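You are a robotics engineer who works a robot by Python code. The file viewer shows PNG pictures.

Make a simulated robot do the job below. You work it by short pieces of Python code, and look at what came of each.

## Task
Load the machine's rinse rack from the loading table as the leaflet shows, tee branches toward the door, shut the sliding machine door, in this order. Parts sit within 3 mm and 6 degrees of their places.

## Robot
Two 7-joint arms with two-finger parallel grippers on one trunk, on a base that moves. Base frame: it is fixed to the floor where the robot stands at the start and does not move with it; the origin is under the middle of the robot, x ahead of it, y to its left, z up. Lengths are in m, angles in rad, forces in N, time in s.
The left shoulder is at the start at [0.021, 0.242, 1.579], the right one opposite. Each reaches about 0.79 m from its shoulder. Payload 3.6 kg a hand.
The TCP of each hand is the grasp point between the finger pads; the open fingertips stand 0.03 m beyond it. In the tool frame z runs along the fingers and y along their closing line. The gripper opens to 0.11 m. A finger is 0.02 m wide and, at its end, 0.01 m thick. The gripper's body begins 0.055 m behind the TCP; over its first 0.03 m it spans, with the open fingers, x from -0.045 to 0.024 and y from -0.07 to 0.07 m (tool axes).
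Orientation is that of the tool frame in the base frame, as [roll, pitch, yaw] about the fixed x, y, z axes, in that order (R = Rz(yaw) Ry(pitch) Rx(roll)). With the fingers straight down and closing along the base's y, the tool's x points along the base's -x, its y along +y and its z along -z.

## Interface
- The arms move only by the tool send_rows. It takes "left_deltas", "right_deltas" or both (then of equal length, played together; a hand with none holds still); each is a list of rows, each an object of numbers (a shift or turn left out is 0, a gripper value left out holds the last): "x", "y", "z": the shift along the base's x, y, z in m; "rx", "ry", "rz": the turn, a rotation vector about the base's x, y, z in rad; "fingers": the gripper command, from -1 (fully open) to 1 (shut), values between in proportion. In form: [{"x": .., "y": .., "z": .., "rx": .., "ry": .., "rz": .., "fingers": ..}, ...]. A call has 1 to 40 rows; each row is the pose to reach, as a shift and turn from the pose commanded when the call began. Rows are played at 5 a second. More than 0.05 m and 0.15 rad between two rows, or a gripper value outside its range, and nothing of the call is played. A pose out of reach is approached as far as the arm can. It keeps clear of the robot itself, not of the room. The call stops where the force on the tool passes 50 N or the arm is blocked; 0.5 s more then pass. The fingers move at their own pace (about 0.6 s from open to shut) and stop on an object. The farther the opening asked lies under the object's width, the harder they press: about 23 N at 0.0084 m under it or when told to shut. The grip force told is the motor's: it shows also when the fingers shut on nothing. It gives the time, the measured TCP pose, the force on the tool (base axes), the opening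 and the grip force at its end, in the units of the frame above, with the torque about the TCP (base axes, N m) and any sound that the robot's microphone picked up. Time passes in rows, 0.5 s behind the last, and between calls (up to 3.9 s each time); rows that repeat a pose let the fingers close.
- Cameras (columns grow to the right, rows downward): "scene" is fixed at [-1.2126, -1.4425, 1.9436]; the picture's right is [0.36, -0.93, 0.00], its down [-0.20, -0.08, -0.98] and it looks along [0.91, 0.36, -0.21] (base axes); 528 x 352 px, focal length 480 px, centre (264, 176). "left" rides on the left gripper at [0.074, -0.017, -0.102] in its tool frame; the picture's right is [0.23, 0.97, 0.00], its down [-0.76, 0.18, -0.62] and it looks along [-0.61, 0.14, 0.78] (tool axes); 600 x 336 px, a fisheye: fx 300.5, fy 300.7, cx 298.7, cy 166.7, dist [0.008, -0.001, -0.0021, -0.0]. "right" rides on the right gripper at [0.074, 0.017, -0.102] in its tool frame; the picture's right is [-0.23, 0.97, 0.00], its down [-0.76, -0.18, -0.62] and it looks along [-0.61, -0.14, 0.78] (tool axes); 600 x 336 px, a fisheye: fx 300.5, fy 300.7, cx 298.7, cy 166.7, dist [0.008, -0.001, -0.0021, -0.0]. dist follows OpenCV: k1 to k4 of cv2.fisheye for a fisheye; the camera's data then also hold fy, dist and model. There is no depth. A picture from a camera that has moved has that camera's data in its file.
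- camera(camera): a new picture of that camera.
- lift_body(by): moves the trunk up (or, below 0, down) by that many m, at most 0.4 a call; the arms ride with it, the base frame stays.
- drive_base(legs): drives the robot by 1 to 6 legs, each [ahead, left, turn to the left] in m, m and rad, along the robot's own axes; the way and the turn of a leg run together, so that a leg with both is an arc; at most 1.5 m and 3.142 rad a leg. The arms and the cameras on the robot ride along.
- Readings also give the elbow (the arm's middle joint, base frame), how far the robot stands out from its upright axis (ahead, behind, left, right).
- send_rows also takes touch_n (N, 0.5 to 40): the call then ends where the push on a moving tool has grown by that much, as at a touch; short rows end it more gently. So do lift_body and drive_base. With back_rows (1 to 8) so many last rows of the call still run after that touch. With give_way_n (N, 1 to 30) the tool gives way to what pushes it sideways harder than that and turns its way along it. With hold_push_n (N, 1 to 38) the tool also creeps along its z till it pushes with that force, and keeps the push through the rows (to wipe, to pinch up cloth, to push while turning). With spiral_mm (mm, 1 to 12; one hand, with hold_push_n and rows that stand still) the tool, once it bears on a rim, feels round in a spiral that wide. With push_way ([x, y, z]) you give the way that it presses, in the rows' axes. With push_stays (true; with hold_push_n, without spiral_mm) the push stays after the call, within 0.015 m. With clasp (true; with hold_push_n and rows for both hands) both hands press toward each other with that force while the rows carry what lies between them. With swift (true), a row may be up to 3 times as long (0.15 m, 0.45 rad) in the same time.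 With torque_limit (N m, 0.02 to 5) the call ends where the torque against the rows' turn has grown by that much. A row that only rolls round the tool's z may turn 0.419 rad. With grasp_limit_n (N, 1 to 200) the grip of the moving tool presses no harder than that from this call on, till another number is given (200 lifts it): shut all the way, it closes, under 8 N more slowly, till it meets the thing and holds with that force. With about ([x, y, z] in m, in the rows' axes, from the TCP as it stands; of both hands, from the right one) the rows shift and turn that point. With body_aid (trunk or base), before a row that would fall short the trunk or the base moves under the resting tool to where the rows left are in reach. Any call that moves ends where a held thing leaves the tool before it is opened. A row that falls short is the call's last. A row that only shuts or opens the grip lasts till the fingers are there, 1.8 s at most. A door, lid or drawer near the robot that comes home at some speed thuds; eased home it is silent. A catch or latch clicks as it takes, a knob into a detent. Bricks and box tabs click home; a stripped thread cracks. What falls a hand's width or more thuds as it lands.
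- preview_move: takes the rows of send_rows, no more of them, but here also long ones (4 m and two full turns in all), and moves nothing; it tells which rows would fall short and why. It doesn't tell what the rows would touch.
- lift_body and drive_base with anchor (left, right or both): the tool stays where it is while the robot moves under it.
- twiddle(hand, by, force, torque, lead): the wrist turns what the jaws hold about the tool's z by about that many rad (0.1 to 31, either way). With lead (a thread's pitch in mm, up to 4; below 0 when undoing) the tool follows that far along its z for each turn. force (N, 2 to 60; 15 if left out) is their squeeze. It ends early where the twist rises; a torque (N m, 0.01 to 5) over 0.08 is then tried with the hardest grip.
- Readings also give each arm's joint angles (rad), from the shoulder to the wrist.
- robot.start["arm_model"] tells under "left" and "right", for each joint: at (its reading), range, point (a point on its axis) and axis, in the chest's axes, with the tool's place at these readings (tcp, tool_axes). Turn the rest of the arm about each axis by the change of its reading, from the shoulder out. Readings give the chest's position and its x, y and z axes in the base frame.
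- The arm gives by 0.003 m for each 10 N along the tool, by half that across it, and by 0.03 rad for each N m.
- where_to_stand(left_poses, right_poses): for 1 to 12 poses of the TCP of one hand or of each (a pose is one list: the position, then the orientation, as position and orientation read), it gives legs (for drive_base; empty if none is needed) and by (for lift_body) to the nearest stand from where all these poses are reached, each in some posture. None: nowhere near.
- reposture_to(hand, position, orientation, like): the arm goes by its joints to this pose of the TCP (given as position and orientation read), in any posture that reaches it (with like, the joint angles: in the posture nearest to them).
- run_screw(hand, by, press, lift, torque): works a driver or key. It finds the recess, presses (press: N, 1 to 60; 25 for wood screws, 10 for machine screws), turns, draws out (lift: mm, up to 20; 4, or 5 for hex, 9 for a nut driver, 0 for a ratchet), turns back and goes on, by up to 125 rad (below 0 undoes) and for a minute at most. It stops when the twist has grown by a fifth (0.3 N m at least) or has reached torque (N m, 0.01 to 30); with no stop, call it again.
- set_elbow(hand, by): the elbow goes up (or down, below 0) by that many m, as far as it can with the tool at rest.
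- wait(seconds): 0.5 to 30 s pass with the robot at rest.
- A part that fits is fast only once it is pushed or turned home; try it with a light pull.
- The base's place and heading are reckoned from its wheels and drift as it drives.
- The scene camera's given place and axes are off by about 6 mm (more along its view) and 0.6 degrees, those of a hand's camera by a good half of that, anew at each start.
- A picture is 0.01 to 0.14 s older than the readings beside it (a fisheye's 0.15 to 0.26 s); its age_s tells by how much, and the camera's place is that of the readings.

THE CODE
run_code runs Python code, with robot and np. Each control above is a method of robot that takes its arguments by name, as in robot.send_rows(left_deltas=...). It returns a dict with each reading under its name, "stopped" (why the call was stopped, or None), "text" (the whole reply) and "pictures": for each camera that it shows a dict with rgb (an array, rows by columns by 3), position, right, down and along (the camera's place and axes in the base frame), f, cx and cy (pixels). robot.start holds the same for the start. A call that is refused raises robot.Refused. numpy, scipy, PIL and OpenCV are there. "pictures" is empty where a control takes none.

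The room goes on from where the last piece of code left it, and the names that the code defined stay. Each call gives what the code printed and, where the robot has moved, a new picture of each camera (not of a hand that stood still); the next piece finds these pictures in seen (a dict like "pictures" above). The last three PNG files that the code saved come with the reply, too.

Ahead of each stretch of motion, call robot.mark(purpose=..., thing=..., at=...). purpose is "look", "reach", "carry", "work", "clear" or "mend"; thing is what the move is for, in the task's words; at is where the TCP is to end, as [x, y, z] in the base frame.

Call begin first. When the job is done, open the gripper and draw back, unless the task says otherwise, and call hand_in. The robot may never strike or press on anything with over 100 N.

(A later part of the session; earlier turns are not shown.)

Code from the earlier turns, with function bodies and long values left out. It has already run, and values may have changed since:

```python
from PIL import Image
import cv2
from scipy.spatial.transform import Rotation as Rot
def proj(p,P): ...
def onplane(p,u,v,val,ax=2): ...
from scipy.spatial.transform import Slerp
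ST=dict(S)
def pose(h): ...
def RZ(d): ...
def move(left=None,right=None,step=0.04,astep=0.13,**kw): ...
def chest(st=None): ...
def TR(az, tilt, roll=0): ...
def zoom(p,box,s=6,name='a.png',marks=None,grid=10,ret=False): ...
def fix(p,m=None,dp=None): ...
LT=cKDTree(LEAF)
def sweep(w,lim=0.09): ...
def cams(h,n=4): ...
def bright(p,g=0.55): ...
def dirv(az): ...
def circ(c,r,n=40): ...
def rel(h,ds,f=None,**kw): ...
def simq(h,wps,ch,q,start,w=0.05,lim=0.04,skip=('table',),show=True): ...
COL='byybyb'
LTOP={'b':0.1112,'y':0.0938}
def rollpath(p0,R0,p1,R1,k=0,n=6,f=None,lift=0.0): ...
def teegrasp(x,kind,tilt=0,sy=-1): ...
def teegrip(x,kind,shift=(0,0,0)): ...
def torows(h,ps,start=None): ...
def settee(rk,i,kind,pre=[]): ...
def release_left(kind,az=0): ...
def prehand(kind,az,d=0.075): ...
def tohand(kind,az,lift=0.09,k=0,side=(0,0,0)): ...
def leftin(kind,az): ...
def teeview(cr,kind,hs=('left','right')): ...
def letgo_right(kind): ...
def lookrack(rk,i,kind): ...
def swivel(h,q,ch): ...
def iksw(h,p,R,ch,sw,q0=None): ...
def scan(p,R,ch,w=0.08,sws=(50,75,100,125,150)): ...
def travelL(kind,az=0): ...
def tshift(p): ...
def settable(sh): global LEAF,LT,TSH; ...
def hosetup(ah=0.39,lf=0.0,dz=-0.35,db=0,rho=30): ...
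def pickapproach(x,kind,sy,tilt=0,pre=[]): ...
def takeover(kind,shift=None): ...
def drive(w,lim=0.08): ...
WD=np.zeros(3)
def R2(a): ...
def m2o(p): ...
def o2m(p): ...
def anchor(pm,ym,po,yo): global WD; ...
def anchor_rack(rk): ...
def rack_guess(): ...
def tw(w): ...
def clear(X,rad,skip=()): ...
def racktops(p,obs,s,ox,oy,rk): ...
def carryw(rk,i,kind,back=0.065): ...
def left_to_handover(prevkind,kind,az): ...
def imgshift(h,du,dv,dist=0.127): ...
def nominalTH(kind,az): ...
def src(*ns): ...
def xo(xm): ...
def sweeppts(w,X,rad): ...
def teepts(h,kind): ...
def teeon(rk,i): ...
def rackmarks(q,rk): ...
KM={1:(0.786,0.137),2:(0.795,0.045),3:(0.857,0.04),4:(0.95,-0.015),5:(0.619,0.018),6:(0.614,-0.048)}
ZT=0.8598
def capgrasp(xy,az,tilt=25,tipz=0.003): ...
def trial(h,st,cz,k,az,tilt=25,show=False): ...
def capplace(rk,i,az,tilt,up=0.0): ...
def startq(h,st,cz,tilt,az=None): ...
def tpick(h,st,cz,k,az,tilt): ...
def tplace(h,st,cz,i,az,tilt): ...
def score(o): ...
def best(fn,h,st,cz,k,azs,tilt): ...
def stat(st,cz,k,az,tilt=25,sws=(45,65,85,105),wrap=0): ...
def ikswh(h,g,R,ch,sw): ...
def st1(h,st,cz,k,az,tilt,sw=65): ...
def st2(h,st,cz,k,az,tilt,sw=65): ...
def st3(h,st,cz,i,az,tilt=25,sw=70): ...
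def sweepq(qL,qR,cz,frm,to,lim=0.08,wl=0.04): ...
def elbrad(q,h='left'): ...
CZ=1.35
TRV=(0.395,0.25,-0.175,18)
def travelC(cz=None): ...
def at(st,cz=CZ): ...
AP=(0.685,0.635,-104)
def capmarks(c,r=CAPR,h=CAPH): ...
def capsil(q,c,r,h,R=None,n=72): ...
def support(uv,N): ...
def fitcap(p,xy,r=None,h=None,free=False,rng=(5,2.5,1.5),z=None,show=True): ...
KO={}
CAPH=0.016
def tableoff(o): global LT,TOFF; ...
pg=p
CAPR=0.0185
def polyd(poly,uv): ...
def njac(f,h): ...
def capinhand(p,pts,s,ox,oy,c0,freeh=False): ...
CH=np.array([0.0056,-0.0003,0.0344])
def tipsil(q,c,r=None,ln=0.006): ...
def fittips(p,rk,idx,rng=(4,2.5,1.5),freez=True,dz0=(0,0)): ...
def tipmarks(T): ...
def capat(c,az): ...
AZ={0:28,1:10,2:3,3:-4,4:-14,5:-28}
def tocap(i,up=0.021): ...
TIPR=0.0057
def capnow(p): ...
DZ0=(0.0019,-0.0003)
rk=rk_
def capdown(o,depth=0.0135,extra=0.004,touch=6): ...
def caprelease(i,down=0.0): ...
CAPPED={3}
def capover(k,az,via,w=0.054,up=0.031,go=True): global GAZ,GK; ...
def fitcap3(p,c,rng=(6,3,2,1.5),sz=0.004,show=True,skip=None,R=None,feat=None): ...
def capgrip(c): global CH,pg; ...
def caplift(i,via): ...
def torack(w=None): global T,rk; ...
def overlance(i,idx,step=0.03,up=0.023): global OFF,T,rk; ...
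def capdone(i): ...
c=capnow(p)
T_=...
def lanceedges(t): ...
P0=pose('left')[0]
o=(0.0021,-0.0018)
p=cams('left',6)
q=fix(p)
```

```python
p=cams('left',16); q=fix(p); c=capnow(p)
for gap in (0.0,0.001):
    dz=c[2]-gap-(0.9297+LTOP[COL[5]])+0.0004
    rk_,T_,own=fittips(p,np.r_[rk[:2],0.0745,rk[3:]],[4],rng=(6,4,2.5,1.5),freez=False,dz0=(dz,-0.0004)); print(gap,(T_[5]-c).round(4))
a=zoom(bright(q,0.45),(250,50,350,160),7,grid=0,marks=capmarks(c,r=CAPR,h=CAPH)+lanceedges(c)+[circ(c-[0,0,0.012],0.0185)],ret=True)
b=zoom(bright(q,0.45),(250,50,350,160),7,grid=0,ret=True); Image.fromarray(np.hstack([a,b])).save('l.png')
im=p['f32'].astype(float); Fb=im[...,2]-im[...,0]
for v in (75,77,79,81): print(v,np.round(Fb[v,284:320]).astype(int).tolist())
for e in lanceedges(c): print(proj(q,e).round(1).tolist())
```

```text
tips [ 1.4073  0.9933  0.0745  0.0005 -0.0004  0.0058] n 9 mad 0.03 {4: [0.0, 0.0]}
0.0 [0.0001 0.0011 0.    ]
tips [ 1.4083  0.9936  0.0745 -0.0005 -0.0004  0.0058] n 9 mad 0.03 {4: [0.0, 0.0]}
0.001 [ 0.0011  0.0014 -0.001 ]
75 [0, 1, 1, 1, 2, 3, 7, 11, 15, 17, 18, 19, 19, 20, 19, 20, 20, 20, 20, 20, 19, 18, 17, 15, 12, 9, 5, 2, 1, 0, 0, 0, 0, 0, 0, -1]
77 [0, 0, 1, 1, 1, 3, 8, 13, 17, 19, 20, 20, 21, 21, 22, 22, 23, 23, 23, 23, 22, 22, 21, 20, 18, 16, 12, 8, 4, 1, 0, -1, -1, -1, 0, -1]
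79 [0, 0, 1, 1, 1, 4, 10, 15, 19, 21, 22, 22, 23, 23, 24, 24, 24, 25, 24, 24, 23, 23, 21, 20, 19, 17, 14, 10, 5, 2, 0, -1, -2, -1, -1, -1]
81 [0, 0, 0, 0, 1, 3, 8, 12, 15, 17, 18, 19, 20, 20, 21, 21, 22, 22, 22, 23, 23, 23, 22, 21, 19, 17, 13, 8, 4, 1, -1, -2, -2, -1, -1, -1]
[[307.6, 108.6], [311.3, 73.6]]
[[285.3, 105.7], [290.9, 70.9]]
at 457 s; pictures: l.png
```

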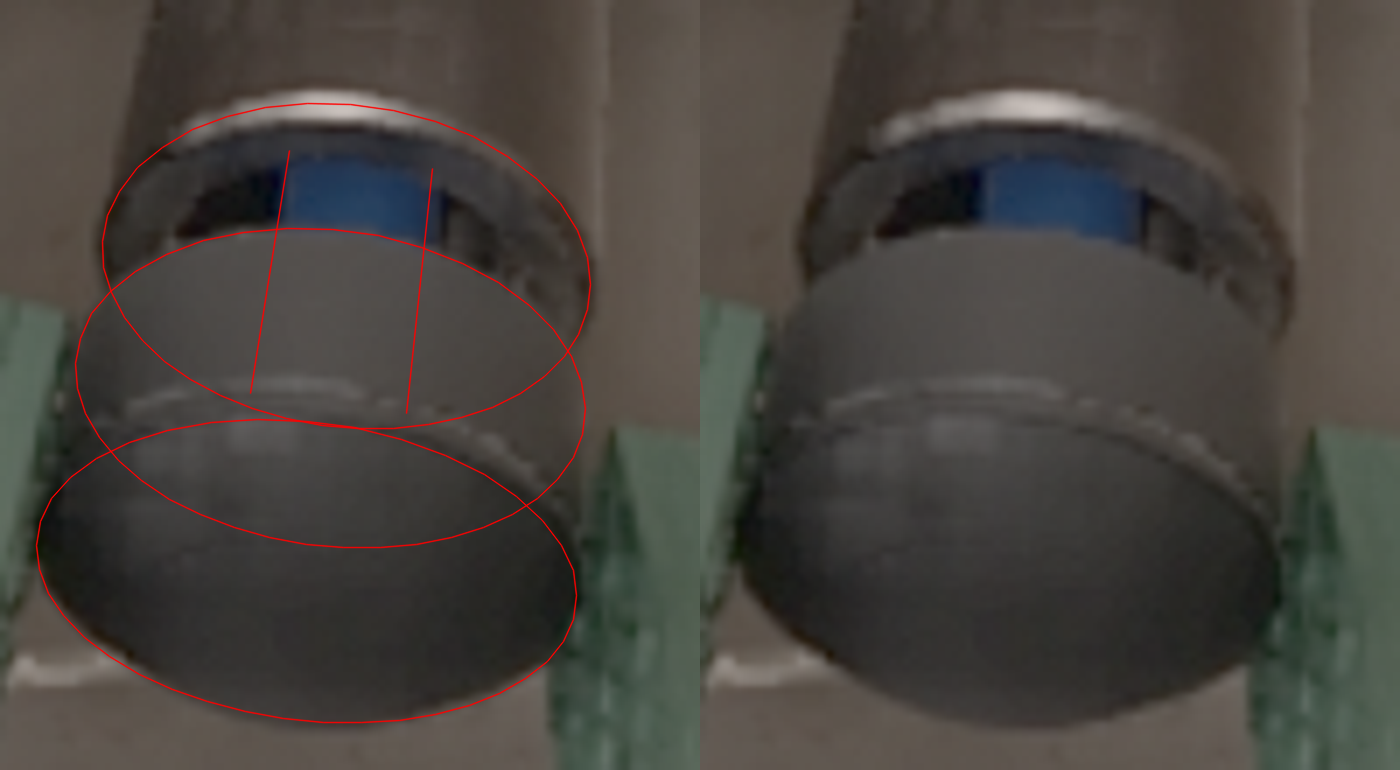

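```python
P0=pose('left')[0]
robot.mark(purpose='work',thing='cap',at=[float(v) for v in P0-[0,0,0.012]])
r=rel('left',[(0,0,0)]*2,hold_push_n=8,spiral_mm=3,push_way=[0,0,-1]); print(pose('left')[0]-P0); print(r['text'][-700:])
p=cams('left',6); q=fix(p)
zoom(bright(q,0.55),(200,0,500,180),4,'l.png',grid=0,marks=capmarks(capnow(p),r=CAPR,h=CAPH))
```

```text
t 474.6 stopped: None base [0.6248, 0.7948, -0.68] chest [0.639, 0.786, 1.351]
  left [1.4099, 0.827, 1.0628] [-3.14, 0.466, 2.799] F [-1.3, -0.1, 8.0] M [-0.16, 0.03, -0.04] open 0.0371 22.8 q [0.845, 0.761, -0.429, 1.07, 1.159, -1.522, 0.726] elb [1.0826, 1.002, 1.2046]
  | left joints allow a turn about the tool's z of: [3.665, -3.491]
  | the left tool went since the first touch: [-0.0009, -0.0002, -0.0003]
[-0.001  -0.0001 -0.0114]
2134]
right_orientation: [3.138, 0.261, -2.507]
right_ft_force: [0.0, 0.2, 0.2]
right_mean force: [-0.04, 0.08, -0.06]
right_moment: [0.0, 0.02, 0.03]
right_opening: 0.0764
right_grip_force: 0.0
right_joint angles: [1.365, 1.203, -1.11, 2.347, 2.318, -1.869, 0.417]
right_elbow: [0.4338, 0.2806, 1.3283]
left joints allow a turn about the tool's z of: [3.665, -3.491]
the left tool went since the first touch: [-0.0009, -0.0002, -0.0003]
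trunk travel left (down, up): [-0.462, 0.301]
robot x, y, heading: [0.6248, 0.7948, -0.68]
stands out: [0.618, 0.32, 0.568, 0.593]
chest position: [0.639, 0.786, 1.351]
chest axes: [[0.7757, -0.6297, -0.0414], [0.6303, 0.7763, 0.0008], [0.0317, -0.0267, 0.9991]]
at 475 s; pictures: scene, left, l.png
```

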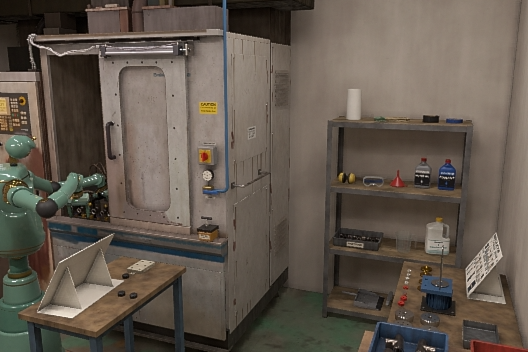

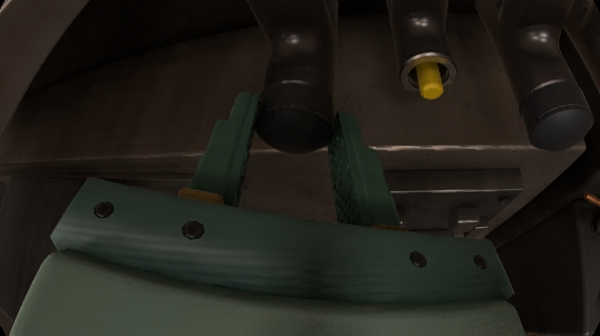

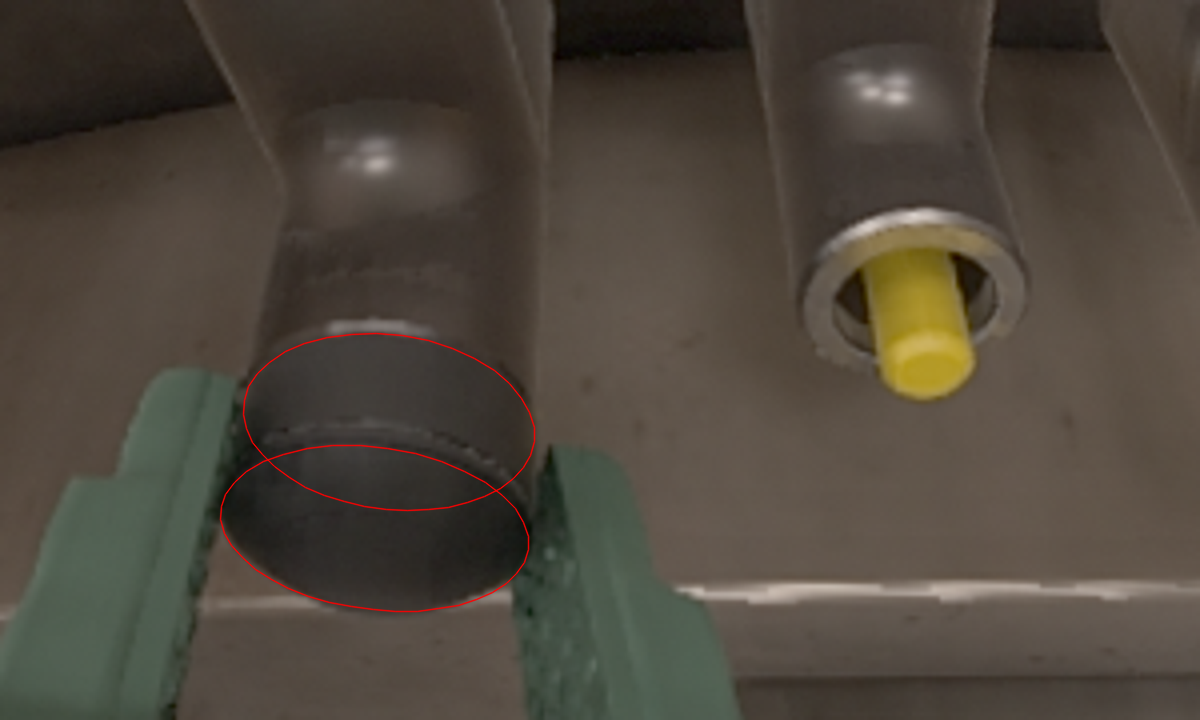

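```python
W=caprelease(5,-0.0035); _,_,e,b=simq('left',W,chest(),ST['left_joint angles'],None,w=0.057,lim=0.04)
if b['door'][0]>0.005:
    robot.mark(purpose='clear',thing='cap',at=[float(v) for v in W[-1][0]])
    r=move(left=W); CAPPED.add(5)
    p=cams('left',12); q=fix(p); rk_,T,own=fittips(p,rk,[1,2,4],rng=(7,4,2.5,1.5),dz0=DZ0); rk=rk_
    zoom(bright(q,0.6),(340,100,600,210),5,'a.png',grid=0,marks=rackmarks(q,rk)[12:])
```

```text
left n 19 err 0.0001 q [ 1.07  0.88 -0.95  2.37  2.   -2.54  2.52] elb [1.11 1.02 1.25] jm 3 0.14 q6max -1.57 {'door': (0.019, 29, 6), 'fixture': (0.035, 21, 0)}
t 478.9 stopped: None base [0.6249, 0.7948, -0.68] chest [0.64, 0.7858, 1.353]
  left [1.0888, 0.741, 1.1723] [3.135, 0.433, 2.761] F [0.4, 0.7, 0.6] M [0.0, 0.0, 0.01] open 0.0567 0.0 q [1.002, 0.92, -0.904, 2.365, 1.918, -2.464, 2.395] elb [1.0916, 1.0287, 1.2464]
  | left joints allow a turn about the tool's z of: [5.585, -0.698]
tips [ 1.4024  0.99    0.0719 -0.0002 -0.0003  0.0056] n 27 mad 0.11 {1: [0.0, -0.1], 2: [-0.0, 0.2], 4: [0.0, -0.1]}
at 479 s; pictures: scene, left, a.png
```

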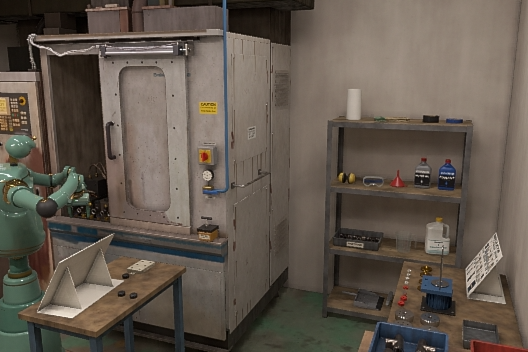

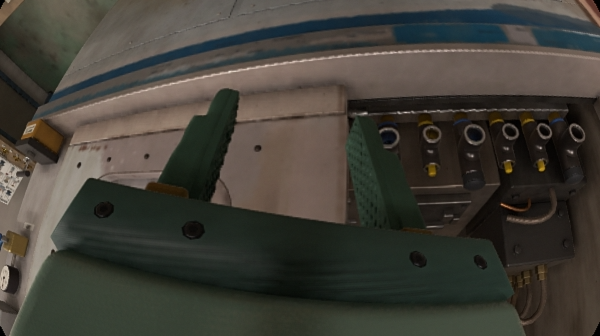

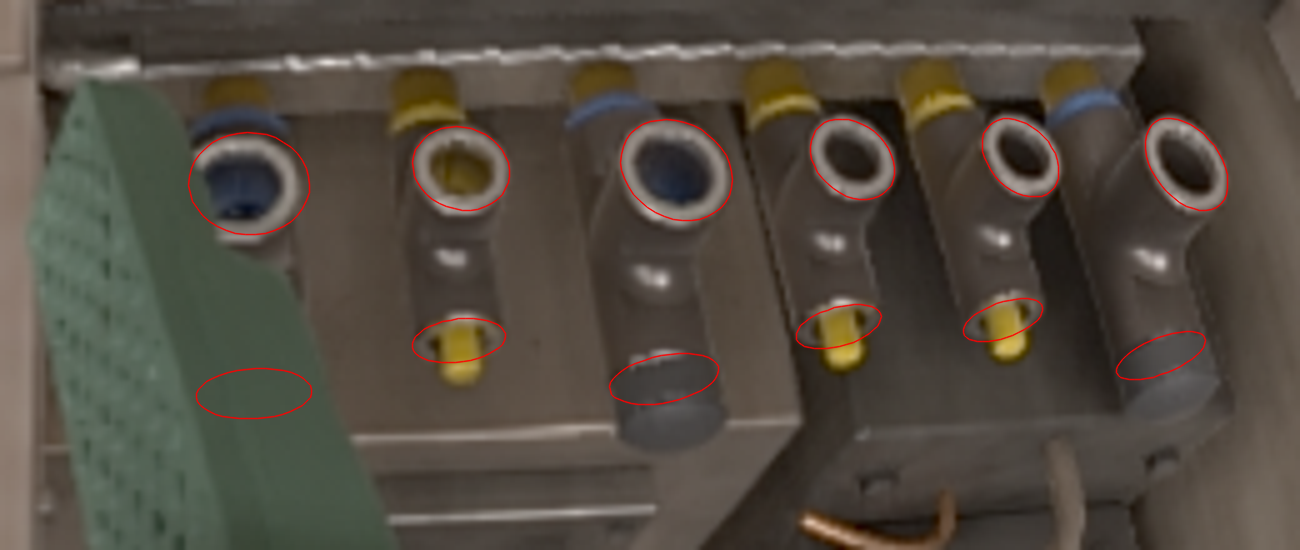

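```python
qg=fix(pg); zg=0.8608
x=fitcap(pg,onplane(qg,158,-5,zg+CAPH),z=zg,rng=(12,8,4,2)); k1=x[:2]
hc=onplane(qg,412,42,0.8798+0.001); print('K1',k1,'K1-K2',k1-KO[2],'holder corner',hc,'leaflet base corner',onplane(qg,136,40,zg+0.003))
zoom(bright(qg,0.7),(80,0,480,100),3,'a.png',marks=capmarks(np.r_[k1,zg],r=CAPR,h=CAPH))
anchor_rack(rk)
robot.mark(purpose='reach',thing='cap',at=[float(v) for v in capgrasp(k1,-150)[0]])
r=drive(tw([AP]))
p=cams('left',6); q=fix(p); pAP=p
zoom(bright(q,0.8),(150,0,450,120),4,'l.png',marks=[hc])
```

```text
cap [0.7916 0.1661 0.0185 0.016 ] map [0.7966 0.1175] n 7.0 mad 0.97
K1 [0.7916 0.1661] K1-K2 [-0.0095  0.0884] holder corner [0.8591 0.1243 0.8808] leaflet base corner [0.7533 0.1455 0.8638]
drift [ 0.002  -0.0025  0.0639] robot on map [0.6726 0.7559] -42.6
{'L:door': (0.058, 7), 'L:handle': (0.073, 7), 'L:leaf': (0.071, 25)}
t 482.3 None [0.6488, 0.6766, -1.76]
at 482 s; pictures: scene, right, left, a.png, l.png
```

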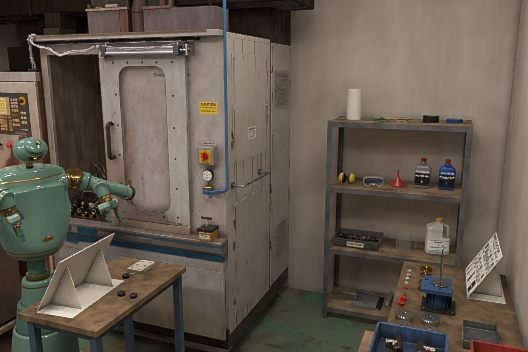

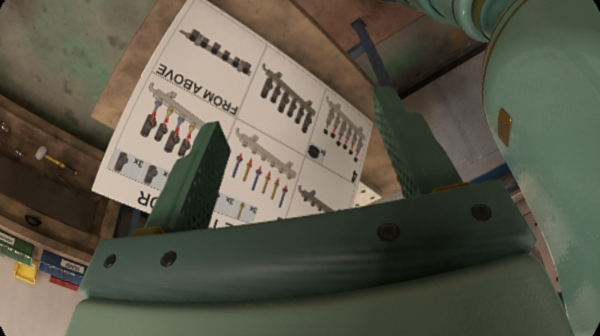

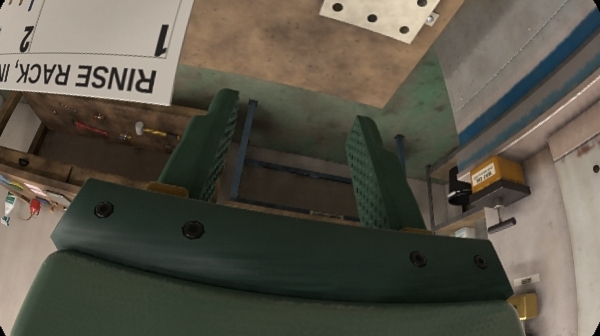

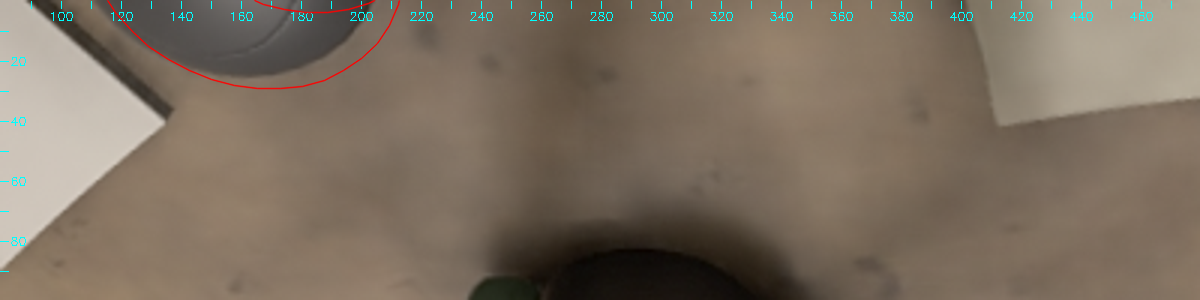

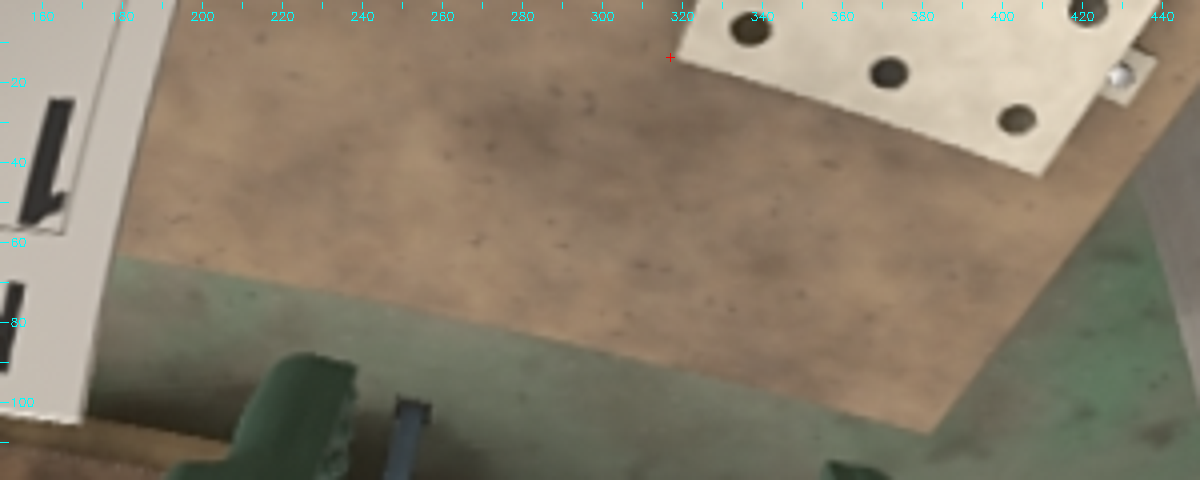

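```python
hn=onplane(q,318.5,14,0.8808); dk=(hn-hc)[:2]; print(dk)
KO[1]=np.array([0.7905,0.168])+dk; K2now=KO[2]+dk
for k in (5,6): KO[k]=KO[k]+dk
tableoff(o2m(K2now)-KM[2]); print(TOFF)
for az in (-140,-155,-170):
    g,R,z=capgrasp(KO[1],az); S=Slerp([0,1],Rot.concatenate([pose('left')[1],R]))
    print(az,end=' '); simq('left',[(np.array([0.86,0.2,1.08]),S(0.6)),(g+[0,0,0.031],R),(g,R)],chest(),ST['left_joint angles'],None,w=0.054,lim=0.07)
im=np.array(Image.fromarray(bright(q,0.9)['rgb']).resize((1200,672),Image.BICUBIC))
for u,v in proj(q,m2o(LT.data)): cv2.circle(im,(int(2*u+.5),int(2*v+.5)),1,(255,0,0),-1)
Image.fromarray(im[:300,:800]).save('l.png')
```

```text
[0.0017 0.0005]
[ 0.0094 -0.0157]
-140 left n 13 err 0.0002 q [ 0.32  0.58 -0.55  1.6   1.09 -1.34  0.15] elb [1.03 0.46 1.09] jm 3 0.15 q6max -1.34 {'leaf': (0.017, 29, 8)}
-155 left n 14 err 0.0002 q [ 0.34  0.54 -0.49  1.52  1.25 -1.42 -0.2 ] elb [1.02 0.46 1.09] jm 3 0.14 q6max -1.42 {'leaf': (0.028, 29, 10)}
-170 left n 15 err 0.0002 q [ 0.39  0.5  -0.45  1.42  1.39 -1.54 -0.5 ] elb [1.   0.45 1.09] jm 3 0.14 q6max -1.54 {'leaf': (0.041, 29, 11)}
at 482 s; pictures: l.png
```

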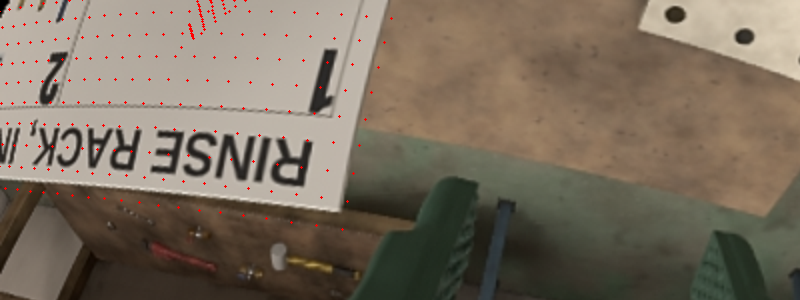

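```python
p=capover(1,-168,[(np.array([0.865,0.195,1.07]),0.62)])
if p is not None:
    c3=fitcap3(p,np.r_[KO[1],ZT]); pover=p
```

```text
left n 17 err 0.0002 q [ 0.39  0.52 -0.46  1.44  1.37 -1.52 -0.46] elb [1.01 0.45 1.09] jm 3 0.14 q6max -1.52 {'leaf': (0.039, 29, 13)}
t 485.9 stopped: None base [0.6488, 0.6766, -1.758] chest [0.6443, 0.6592, 1.3528]
  left [0.8013, 0.1681, 0.9267] [3.139, 0.437, 0.206] F [0.2, -0.8, -0.1] M [0.01, 0.01, 0.0] open 0.0543 0.0 q [0.424, 0.581, -0.485, 1.489, 1.457, -1.552, -0.407] elb [1.0131, 0.4425, 1.111]
  | left joints allow a turn about the tool's z of: [2.618, -3.491]
cap [0.7906 0.1664 0.0185 0.016 ] map [0.7978 0.1182] n 40.0 mad 0.4
moved by [-0.0016 -0.0021]
cap [0.7919 0.1669 0.8613] tool [ 0.0191 -0.0009  0.0632] n 48.0 mad 0.1
at 486 s; pictures: scene, left, l.png
```

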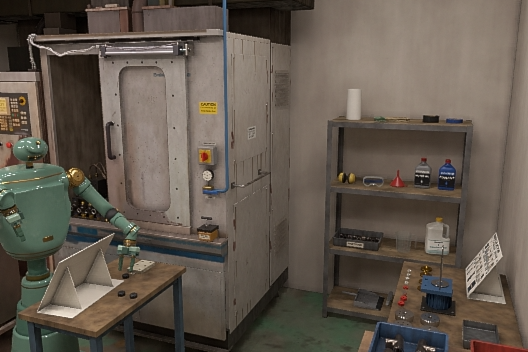

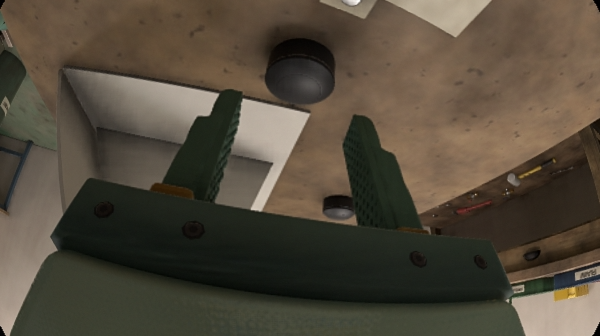

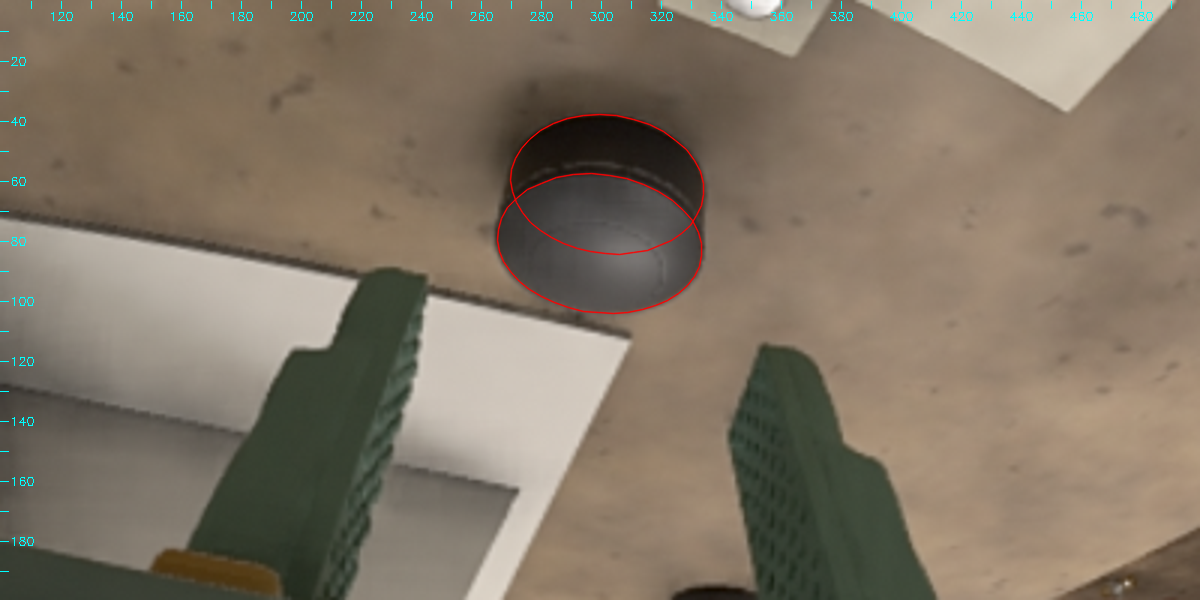

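```python
ok=capgrip(c3); print(ok)
```

```text
descend [-0.0004  0.0005 -0.031 ]
t 488.0 stopped: None base [0.6488, 0.6766, -1.758] chest [0.6443, 0.6593, 1.3524]
  left [0.801, 0.1683, 0.8948] [3.139, 0.437, 0.208] F [0.9, -1.0, -0.6] M [0.02, 0.02, -0.01] open 0.0543 0.0 q [0.401, 0.532, -0.471, 1.4, 1.401, -1.489, -0.501] elb [1.0029, 0.4466, 1.0976]
  | left joints allow a turn about the tool's z of: [2.443, -3.84]
cap [0.792  0.1667 0.8596] tool [ 0.0067 -0.0004  0.0358] n 47.0 mad 0.25
t 489.0 stopped: None base [0.6488, 0.6766, -1.758] chest [0.6443, 0.6592, 1.3524]
  left [0.8002, 0.1683, 0.8955] [3.139, 0.437, 0.211] F [-0.2, -0.1, 0.4] M [0.01, -0.02, 0.02] open 0.0371 23.0 q [0.407, 0.531, -0.471, 1.395, 1.401, -1.491, -0.501] elb [0.9993, 0.451, 1.099]
  | left joints allow a turn about the tool's z of: [2.443, -3.84]
cap [0.7912 0.1672 0.861 ] tool [ 0.0065 -0.0009  0.0351] n 17.0 mad 0.2
CH [ 0.0062 -0.0009  0.0356]
True
at 489 s; pictures: scene, left, l.png
```

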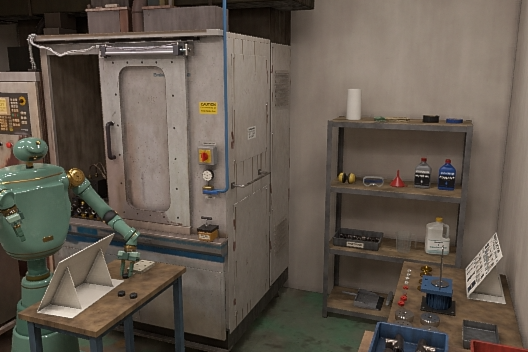

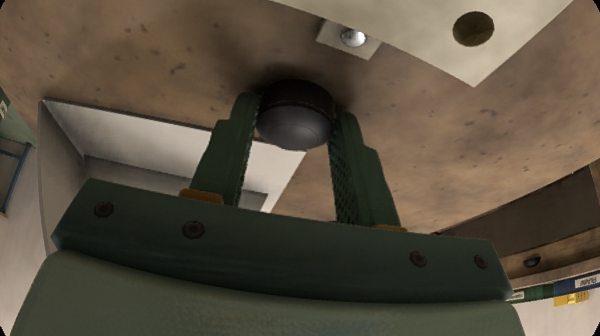

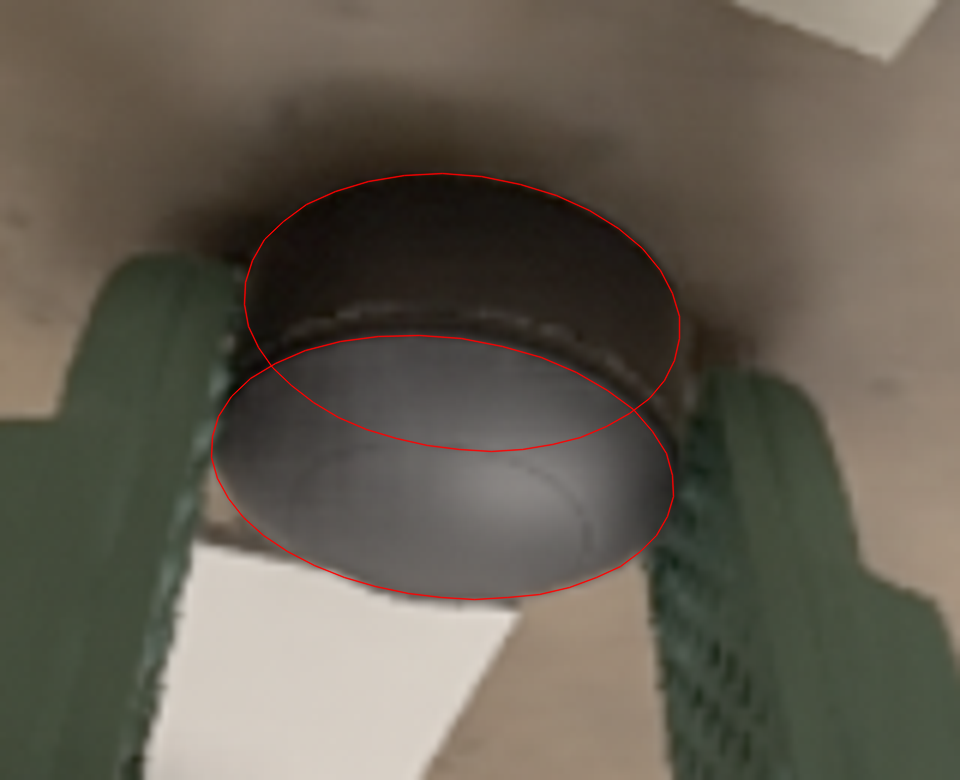

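```python
CH[1]=-0.0007; AZ[4]=-8
if caplift(4,[(np.array([0.865,0.195,1.07]),0.38)]):
    p=torack(); anchor_rack(rk); ptr=p
    W=tocap(4,0.023); _,_,e,b=simq('left',W+[capat(T[4]-[0,0,0.013],AZ[4])],chest(),ST['left_joint angles'],None,w=0.04,lim=0.06)
    if b['door'][0]>0.03 and e<0.001: p=overlance(4,[4,2,1])
```

```text
left n 19 err 0.0001 q [ 1.07  0.9  -0.95  2.38  1.99 -2.52  2.5 ] elb [1.08 0.36 1.25] jm 3 0.14 q6max -1.52 {'leaf': (0.035, 29, 3)}
t 493.2 stopped: None base [0.6488, 0.6766, -1.758] chest [0.6455, 0.6597, 1.3513]
  left [0.8199, 0.2426, 1.1767] [-3.14, 0.436, 1.692] F [0.0, 1.0, 0.6] M [0.01, 0.01, -0.01] open 0.0371 23.0 q [1.016, 0.934, -0.895, 2.37, 1.941, -2.464, 2.402] elb [1.0791, 0.3728, 1.2478]
  | left joints allow a turn about the tool's z of: [5.585, -0.698]
{'L:door': (0.056, 7), 'L:handle': (0.069, 7), 'L:leaf': (0.07, 25)}
t 496.7 None [0.6259, 0.7983, -0.652]
tips [ 1.4046  0.9969  0.0794  0.0002 -0.0003  0.0055] n 27 mad 0.18 {1: [0.1, -0.1], 2: [-0.2, -0.0], 4: [0.1, 0.0]}
rack moved [0.0021 0.0069 0.0075]
drift [ 0.0115 -0.0059  0.0714] robot on map [0.6702 0.7584] -41.4
left n 15 err 0.0001 q [ 0.77  0.84 -0.46  1.16  1.15 -1.58  1.04] elb [1.08 1.05 1.2 ] jm 3 0.16 q6max -1.58 {'fixture': (0.047, 21, 12)}
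t 499.8 stopped: None base [0.6259, 0.7982, -0.652] chest [0.6371, 0.7875, 1.3491]
  left [1.4055, 0.8974, 1.0827] [3.138, 0.437, 3.067] F [0.0, 0.8, 0.2] M [-0.01, -0.03, 0.0] open 0.0371 23.2 q [0.843, 0.871, -0.468, 1.143, 1.218, -1.644, 1.026] elb [1.0755, 1.045, 1.2179]
  | left joints allow a turn about the tool's z of: [4.014, -3.316]
tips [ 1.4055  0.9967  0.0842  0.0011 -0.0003  0.0057] n 27 mad 0.1 {4: [0.0, 0.0], 2: [-0.1, 0.0], 1: [0.1, -0.0]}
offset [-0.0008 -0.0012 -0.0232]
at 500 s; pictures: scene, right, left, l.png, a.png
```

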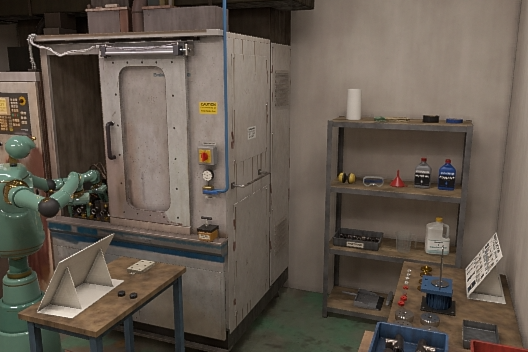

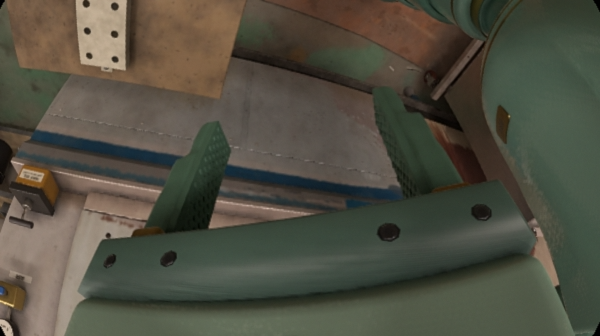

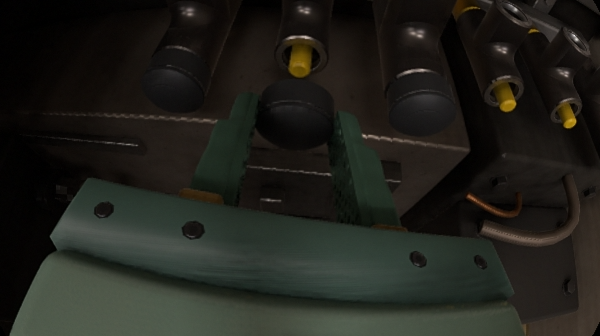

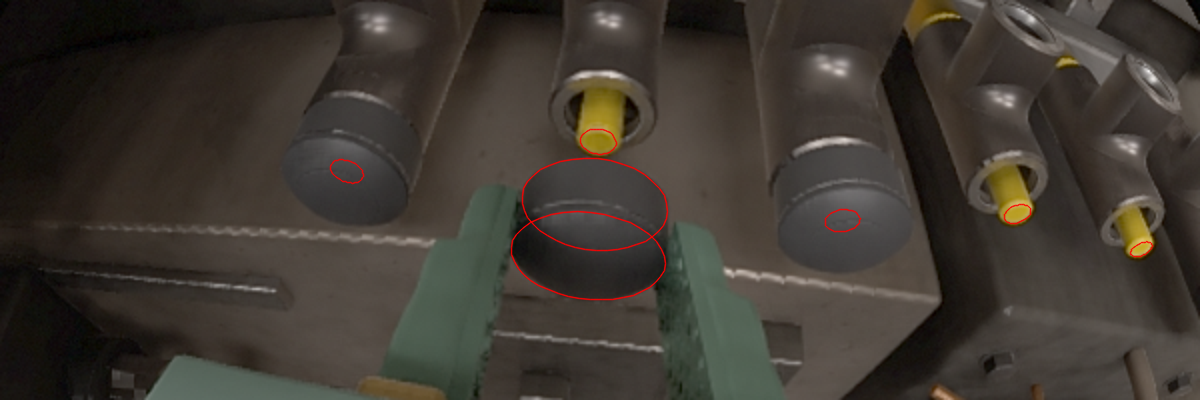

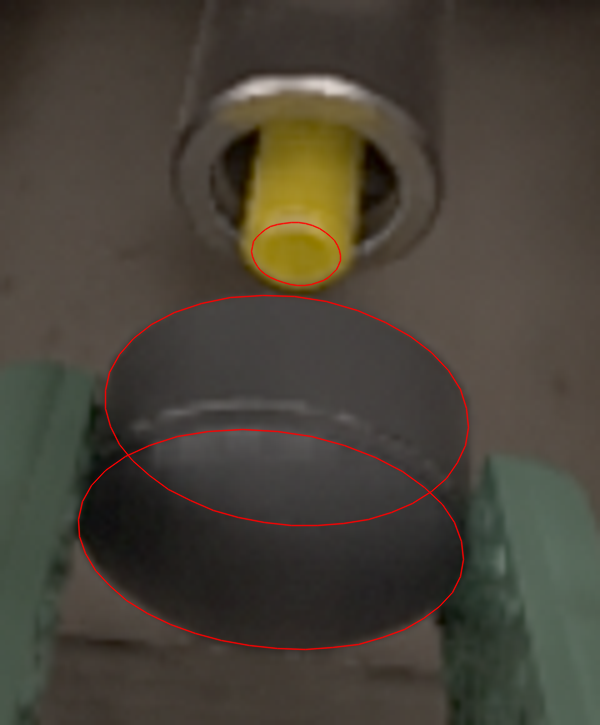

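```python
pov=p
r=capdown(OFF,depth=0.012,extra=0.005,touch=7)
p=cams('left',6); q=fix(p); rk_,T_,own=fittips(p,rk,[2,1],rng=(6,4,2.5,1.5),dz0=(0.0011,-0.0003)); print(T_[4]-capnow(p))
zoom(bright(q,0.55),(130,0,560,180),3,'l.png',grid=0,marks=capmarks(capnow(p),r=CAPR,h=CAPH))
```

```text
t 502.9 stopped: stopped in row 13 (left hand): the force on the tool changed by as much as was asked; the commanded pose now lies on the row's line, as far along as the tool got base [0.626, 0.7982, -0.654] chest [0.6367, 0.7875, 1.349]
  left [1.4041, 0.895, 1.0492] [3.138, 0.441, 3.069] F [-0.3, 1.2, 0.0] M [0.0, -0.03, 0.0] open 0.0371 23.2 q [0.803, 0.845, -0.478, 1.1, 1.159, -1.541, 0.988] elb [1.0696, 1.043, 1.208]
  | left joints allow a turn about the tool's z of: [4.014, -3.316]
  | stopped in row 13 (left hand): the force on the tool changed by as much as was asked; the commanded pose now lies on the row's line, as far along as the tool got
past the tip by 0.0103
tips [ 1.4041  0.9953  0.0851  0.0012 -0.0003  0.0056] n 18 mad 0.12 {2: [-0.0, 0.0], 1: [0.0, 0.0]}
[-0.0009 -0.0002  0.0104]
at 503 s; pictures: scene, left, l.png
```

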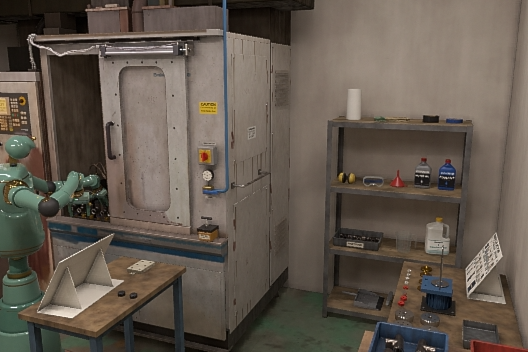

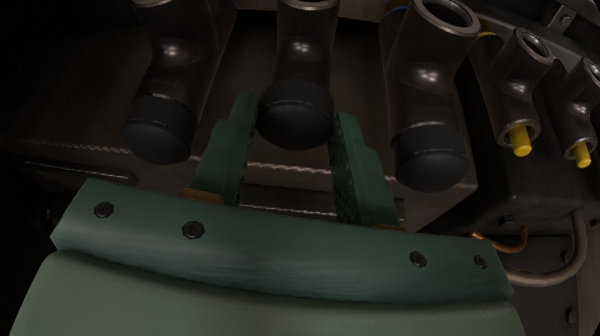

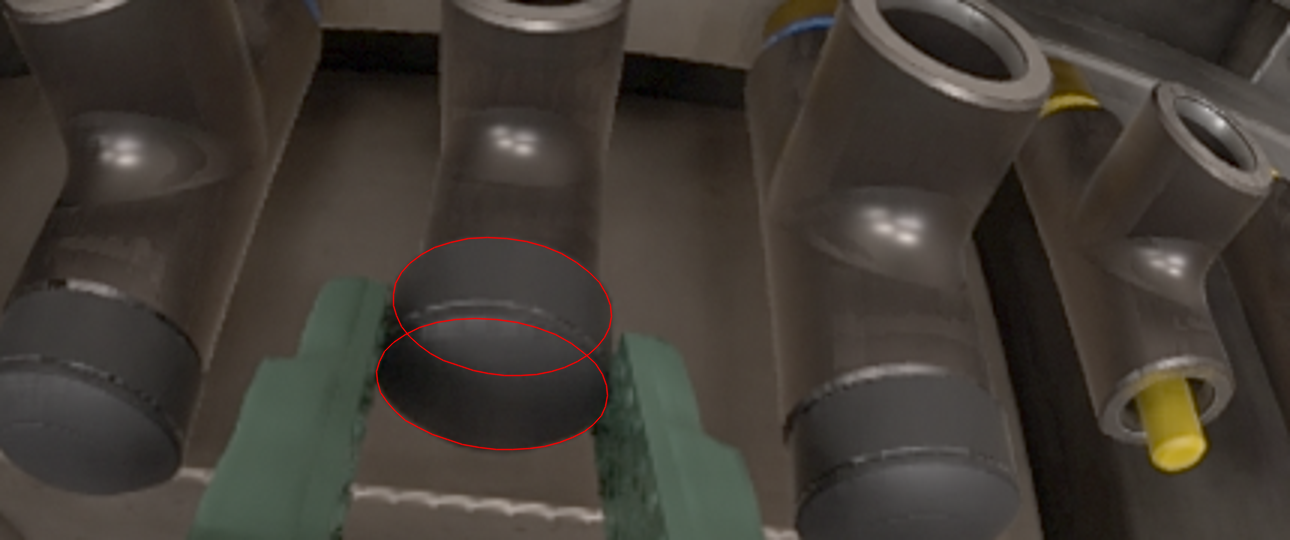

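```python
ok=capdone(4)
tableoff(o2m(K2now)-KM[2]); print(TOFF,[o2m(KO[k]).round(3) for k in (5,6)])
b=ST['robot x, y, heading']; c_,C_=chest(); B=RZ(np.degrees(b[2])); CREL=(B.inv().apply(c_-np.r_[b[:2],0]),B.inv().as_matrix()@C_)
def stand2(x,y,H): return np.r_[x,y,0]+RZ(H).apply(CREL[0]),RZ(H).as_matrix()@CREL[1]
qL=np.array(ST['left_joint angles']); dW=np.degrees(WD[2])
def farpath(k,az,R0,up=0.031):
    g,R,z=capgrasp(KO[k],az); S=Slerp([0,1],Rot.concatenate([R0,R])); t=np.r_[TOFF,0]
    return [(m2o(np.array([0.63,0.135,1.22])+t),S(0.5)),(np.r_[g[:2]+0.02*dirv(-90+dW)[:2]*(k==5),1.16],R),(g+[0,0,up],R,None,0.035),(g,R)]
for st in [(0.80,0.625,-162),(0.82,0.625,-162),(0.80,0.625,-155),(0.78,0.62,-160),(0.80,0.625,-170)]:
    x,y,H=tw([st])[0]; ch=stand2(x,y,H); s0=(np.r_[np.array([x,y])+RZ(H).apply([TRV[0],TRV[1],0])[:2],CZ+TRV[2]],TR(H+TRV[3],25))
    print(st,end=' '); sweep(tw([st]),0.07)
    for k,az in ((6,-165),(6,-180),(5,-175),(5,-190)):
        _,_,e,bb=simq('left',farpath(k,az+dW,s0[1]),ch,qL,s0,w=0.054,show=False); print('    K',k,az,round(e,4),bb['leaf'],end='')
    print()
```

```text
left n 16 err 0.0001 q [ 1.06  0.89 -0.94  2.37  1.99 -2.53  2.49] elb [1.1  1.04 1.24] jm 3 0.15 q6max -1.59 {}
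t 506.8 stopped: None base [0.6259, 0.7982, -0.652] chest [0.6369, 0.7864, 1.3492]
  left [1.0922, 0.7578, 1.1747] [-3.14, 0.436, 2.807] F [1.1, 0.1, 0.5] M [0.0, 0.0, 0.0] open 0.057 0.0 q [1.019, 0.941, -0.901, 2.363, 1.929, -2.45, 2.395] elb [1.0863, 1.0438, 1.2468]
  | left joints allow a turn about the tool's z of: [5.585, -0.698]
[ 0.0003 -0.0176] [array([0.609, 0.01 ]), array([ 0.611, -0.059])]
(0.8, 0.625, -162) {'L:door': (0.027, 7), 'L:handle': (0.06, 9), 'L:leaf': (0.053, 21), 'B:leg3': (0.049, 0)}
    K 6 -165 0.0087 (0.049, 21, 3)    K 6 -180 0.0068 (0.049, 21, 3)    K 5 -175 0.0072 (0.034, 30, 18)    K 5 -190 0.006 (0.042, 25, 7)
(0.82, 0.625, -162) {'L:door': (0.023, 7), 'L:handle': (0.057, 6), 'L:leaf': (0.055, 21), 'B:leg3': (0.041, 0)}
    K 6 -165 0.0003 (0.05, 21, 2)    K 6 -180 0.0002 (0.05, 21, 2)    K 5 -175 0.0002 (0.034, 30, 17)    K 5 -190 0.0002 (0.042, 25, 6)
(0.8, 0.625, -155) {'L:door': (0.027, 7), 'L:handle': (0.058, 6), 'L:leaf': (0.044, 21), 'B:leg3': (0.049, 0)}
    K 6 -165 0.0003 (0.045, 21, 1)    K 6 -180 0.0002 (0.045, 21, 1)    K 5 -175 0.0002 (0.034, 30, 16)    K 5 -190 0.0003 (0.022, 13, 14)
(0.78, 0.62, -160) {'L:door': (0.031, 7), 'L:handle': (0.061, 9), 'L:leaf': (0.044, 21), 'B:leg3': (0.055, 0)}
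    K 6 -165 0.0154 (0.045, 21, 2)    K 6 -180 0.014 (0.045, 21, 2)    K 5 -175 0.0145 (0.034, 30, 17)    K 5 -190 0.0125 (0.042, 25, 6)
(0.8, 0.625, -170) {'L:door': (0.03, 7), 'L:handle': (0.06, 6), 'L:leaf': (0.063, 21), 'B:leg3': (0.049, 0)}
    K 6 -165 0.0482 (0.051, 25, 7)    K 6 -180 0.0458 (0.05, 25, 7)    K 5 -175 0.0463 (0.034, 30, 20)    K 5 -190 0.0445 (0.042, 25, 8)
at 507 s; pictures: scene, left, a.png
```

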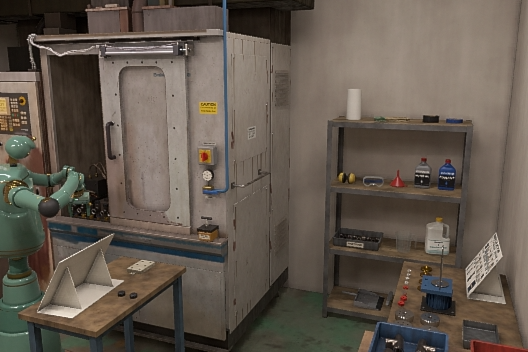

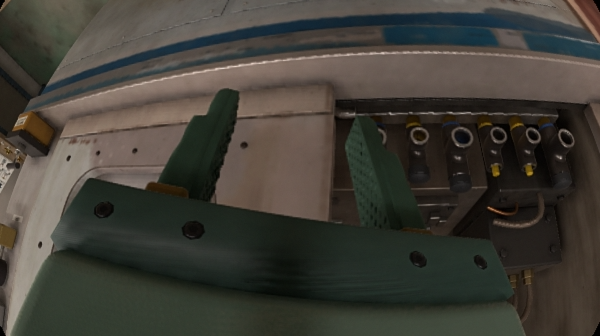

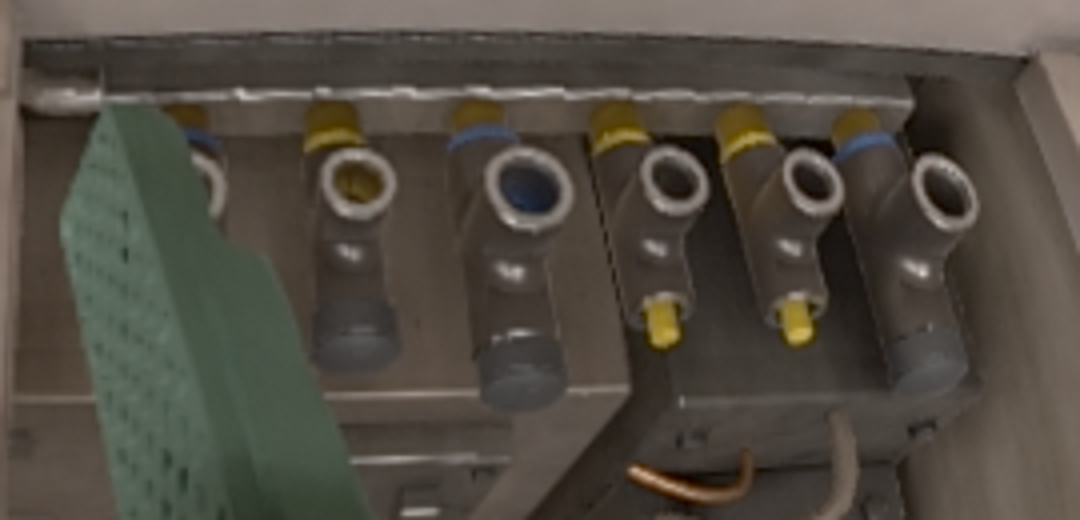

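```python
def farpath(k,az,R0,up=0.031):
    g,R,z=capgrasp(KO[k],az); S=Slerp([0,1],Rot.concatenate([R0,R])); t=np.r_[TOFF,0]
    return [(m2o(np.array([0.575,0.15,1.215])+t),S(0.25)),(m2o(np.array([0.595,0.0 if k==5 else -0.02,1.18])+t),S(0.75)),(g+[0,0,0.13]+(0.012*dirv(-90+dW) if k==5 else 0),R),(g+[0,0,up],R,None,0.035),(g,R)]
for st in [(0.81,0.625,-158),(0.80,0.615,-161),(0.82,0.635,-155),(0.81,0.625,-163)]:
    x,y,H=tw([st])[0]; ch=stand2(x,y,H); s0=(np.r_[np.array([x,y])+RZ(H).apply([TRV[0],TRV[1],0])[:2],CZ+TRV[2]],TR(H+TRV[3],25))
    print(st,end=' '); sweep(tw([(0.69,0.68,-95),st]),0.07)
    for k,az in ((6,-165),(6,-178),(5,-172),(5,-183)):
        qq,_,e,bb=simq('left',farpath(k,az+dW,s0[1]),ch,qL,s0,w=0.054,show=False); print('    K',k,az,round(e,4),bb['leaf'],round(qq[3],2),end='')
    print()
```

```text
(0.81, 0.625, -158) {'L:door': (0.065, 7), 'L:leaf': (0.041, 21), 'B:leg3': (0.045, 0)}
    K 6 -165 0.0002 (0.046, 12, 17) 1.23    K 6 -178 0.0002 (0.045, 11, 18) 1.12    K 5 -172 0.0002 (0.024, 14, 14) 1.49    K 5 -183 0.0003 (0.031, 13, 14) 1.42
(0.8, 0.615, -161) {'L:door': (0.065, 7), 'L:leaf': (0.038, 21), 'B:leg3': (0.041, 0)}
    K 6 -165 0.0003 (0.048, 25, 5) 1.34    K 6 -178 0.0003 (0.047, 25, 5) 1.24    K 5 -172 0.0003 (0.032, 30, 17) 1.59    K 5 -183 0.0002 (0.04, 30, 17) 1.52
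(0.82, 0.635, -155) {'L:door': (0.065, 7), 'L:leaf': (0.044, 21), 'B:leg3': (0.05, 0)}
    K 6 -165 0.0002 (0.032, 12, 16) 1.1    K 6 -178 0.0002 (0.029, 11, 17) 0.97    K 5 -172 0.0002 (0.015, 14, 13) 1.39    K 5 -183 0.0002 (0.02, 13, 13) 1.31
(0.81, 0.625, -163) {'L:door': (0.065, 7), 'L:leaf': (0.044, 21), 'B:leg3': (0.045, 0)}
    K 6 -165 0.0002 (0.048, 25, 5) 1.29    K 6 -178 0.0003 (0.047, 25, 5) 1.19    K 5 -172 0.0003 (0.032, 30, 17) 1.55    K 5 -183 0.0002 (0.04, 30, 17) 1.48
at 507 s; pictures: none, as the robot has not moved
```

```python
FP=(0.805,0.625,-163); FV=(0.69,0.68,-95)
robot.mark(purpose='reach',thing='cap',at=[float(v) for v in capgrasp(KO[6],-165)[0]])
r=drive(tw([FV,FP]))
def leafview():
    A=[];ps=[]
    for h in ('left','right'):
        p=cams(h,3); q=fix(p); ps.append(p)
        im=np.array(Image.fromarray(bright(q,0.9)['rgb']).resize((1200,672),Image.BICUBIC)); X=m2o(LT.data); X=X[(X-q['position'])@q['along']>0.01]
        for u,v in proj(q,X): cv2.circle(im,(int(2*u+.5),int(2*v+.5)),1,(255,0,0),-1)
        A.append(im[:480])
    Image.fromarray(np.vstack(A)).save('l.png'); return ps
ps=leafview(); b=ST['robot x, y, heading']; print(o2m(b)[:2],np.degrees(b[2]-WD[2]))
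```

```text
{'L:door': (0.065, 7), 'L:handle': (0.074, 7), 'L:leaf': (0.044, 21), 'B:leg3': (0.047, 0)}
t 512.7 None [0.771, 0.6731, -2.773]
[0.806  0.6232] -162.9703861811531
at 513 s; pictures: scene, right, left, l.png
```

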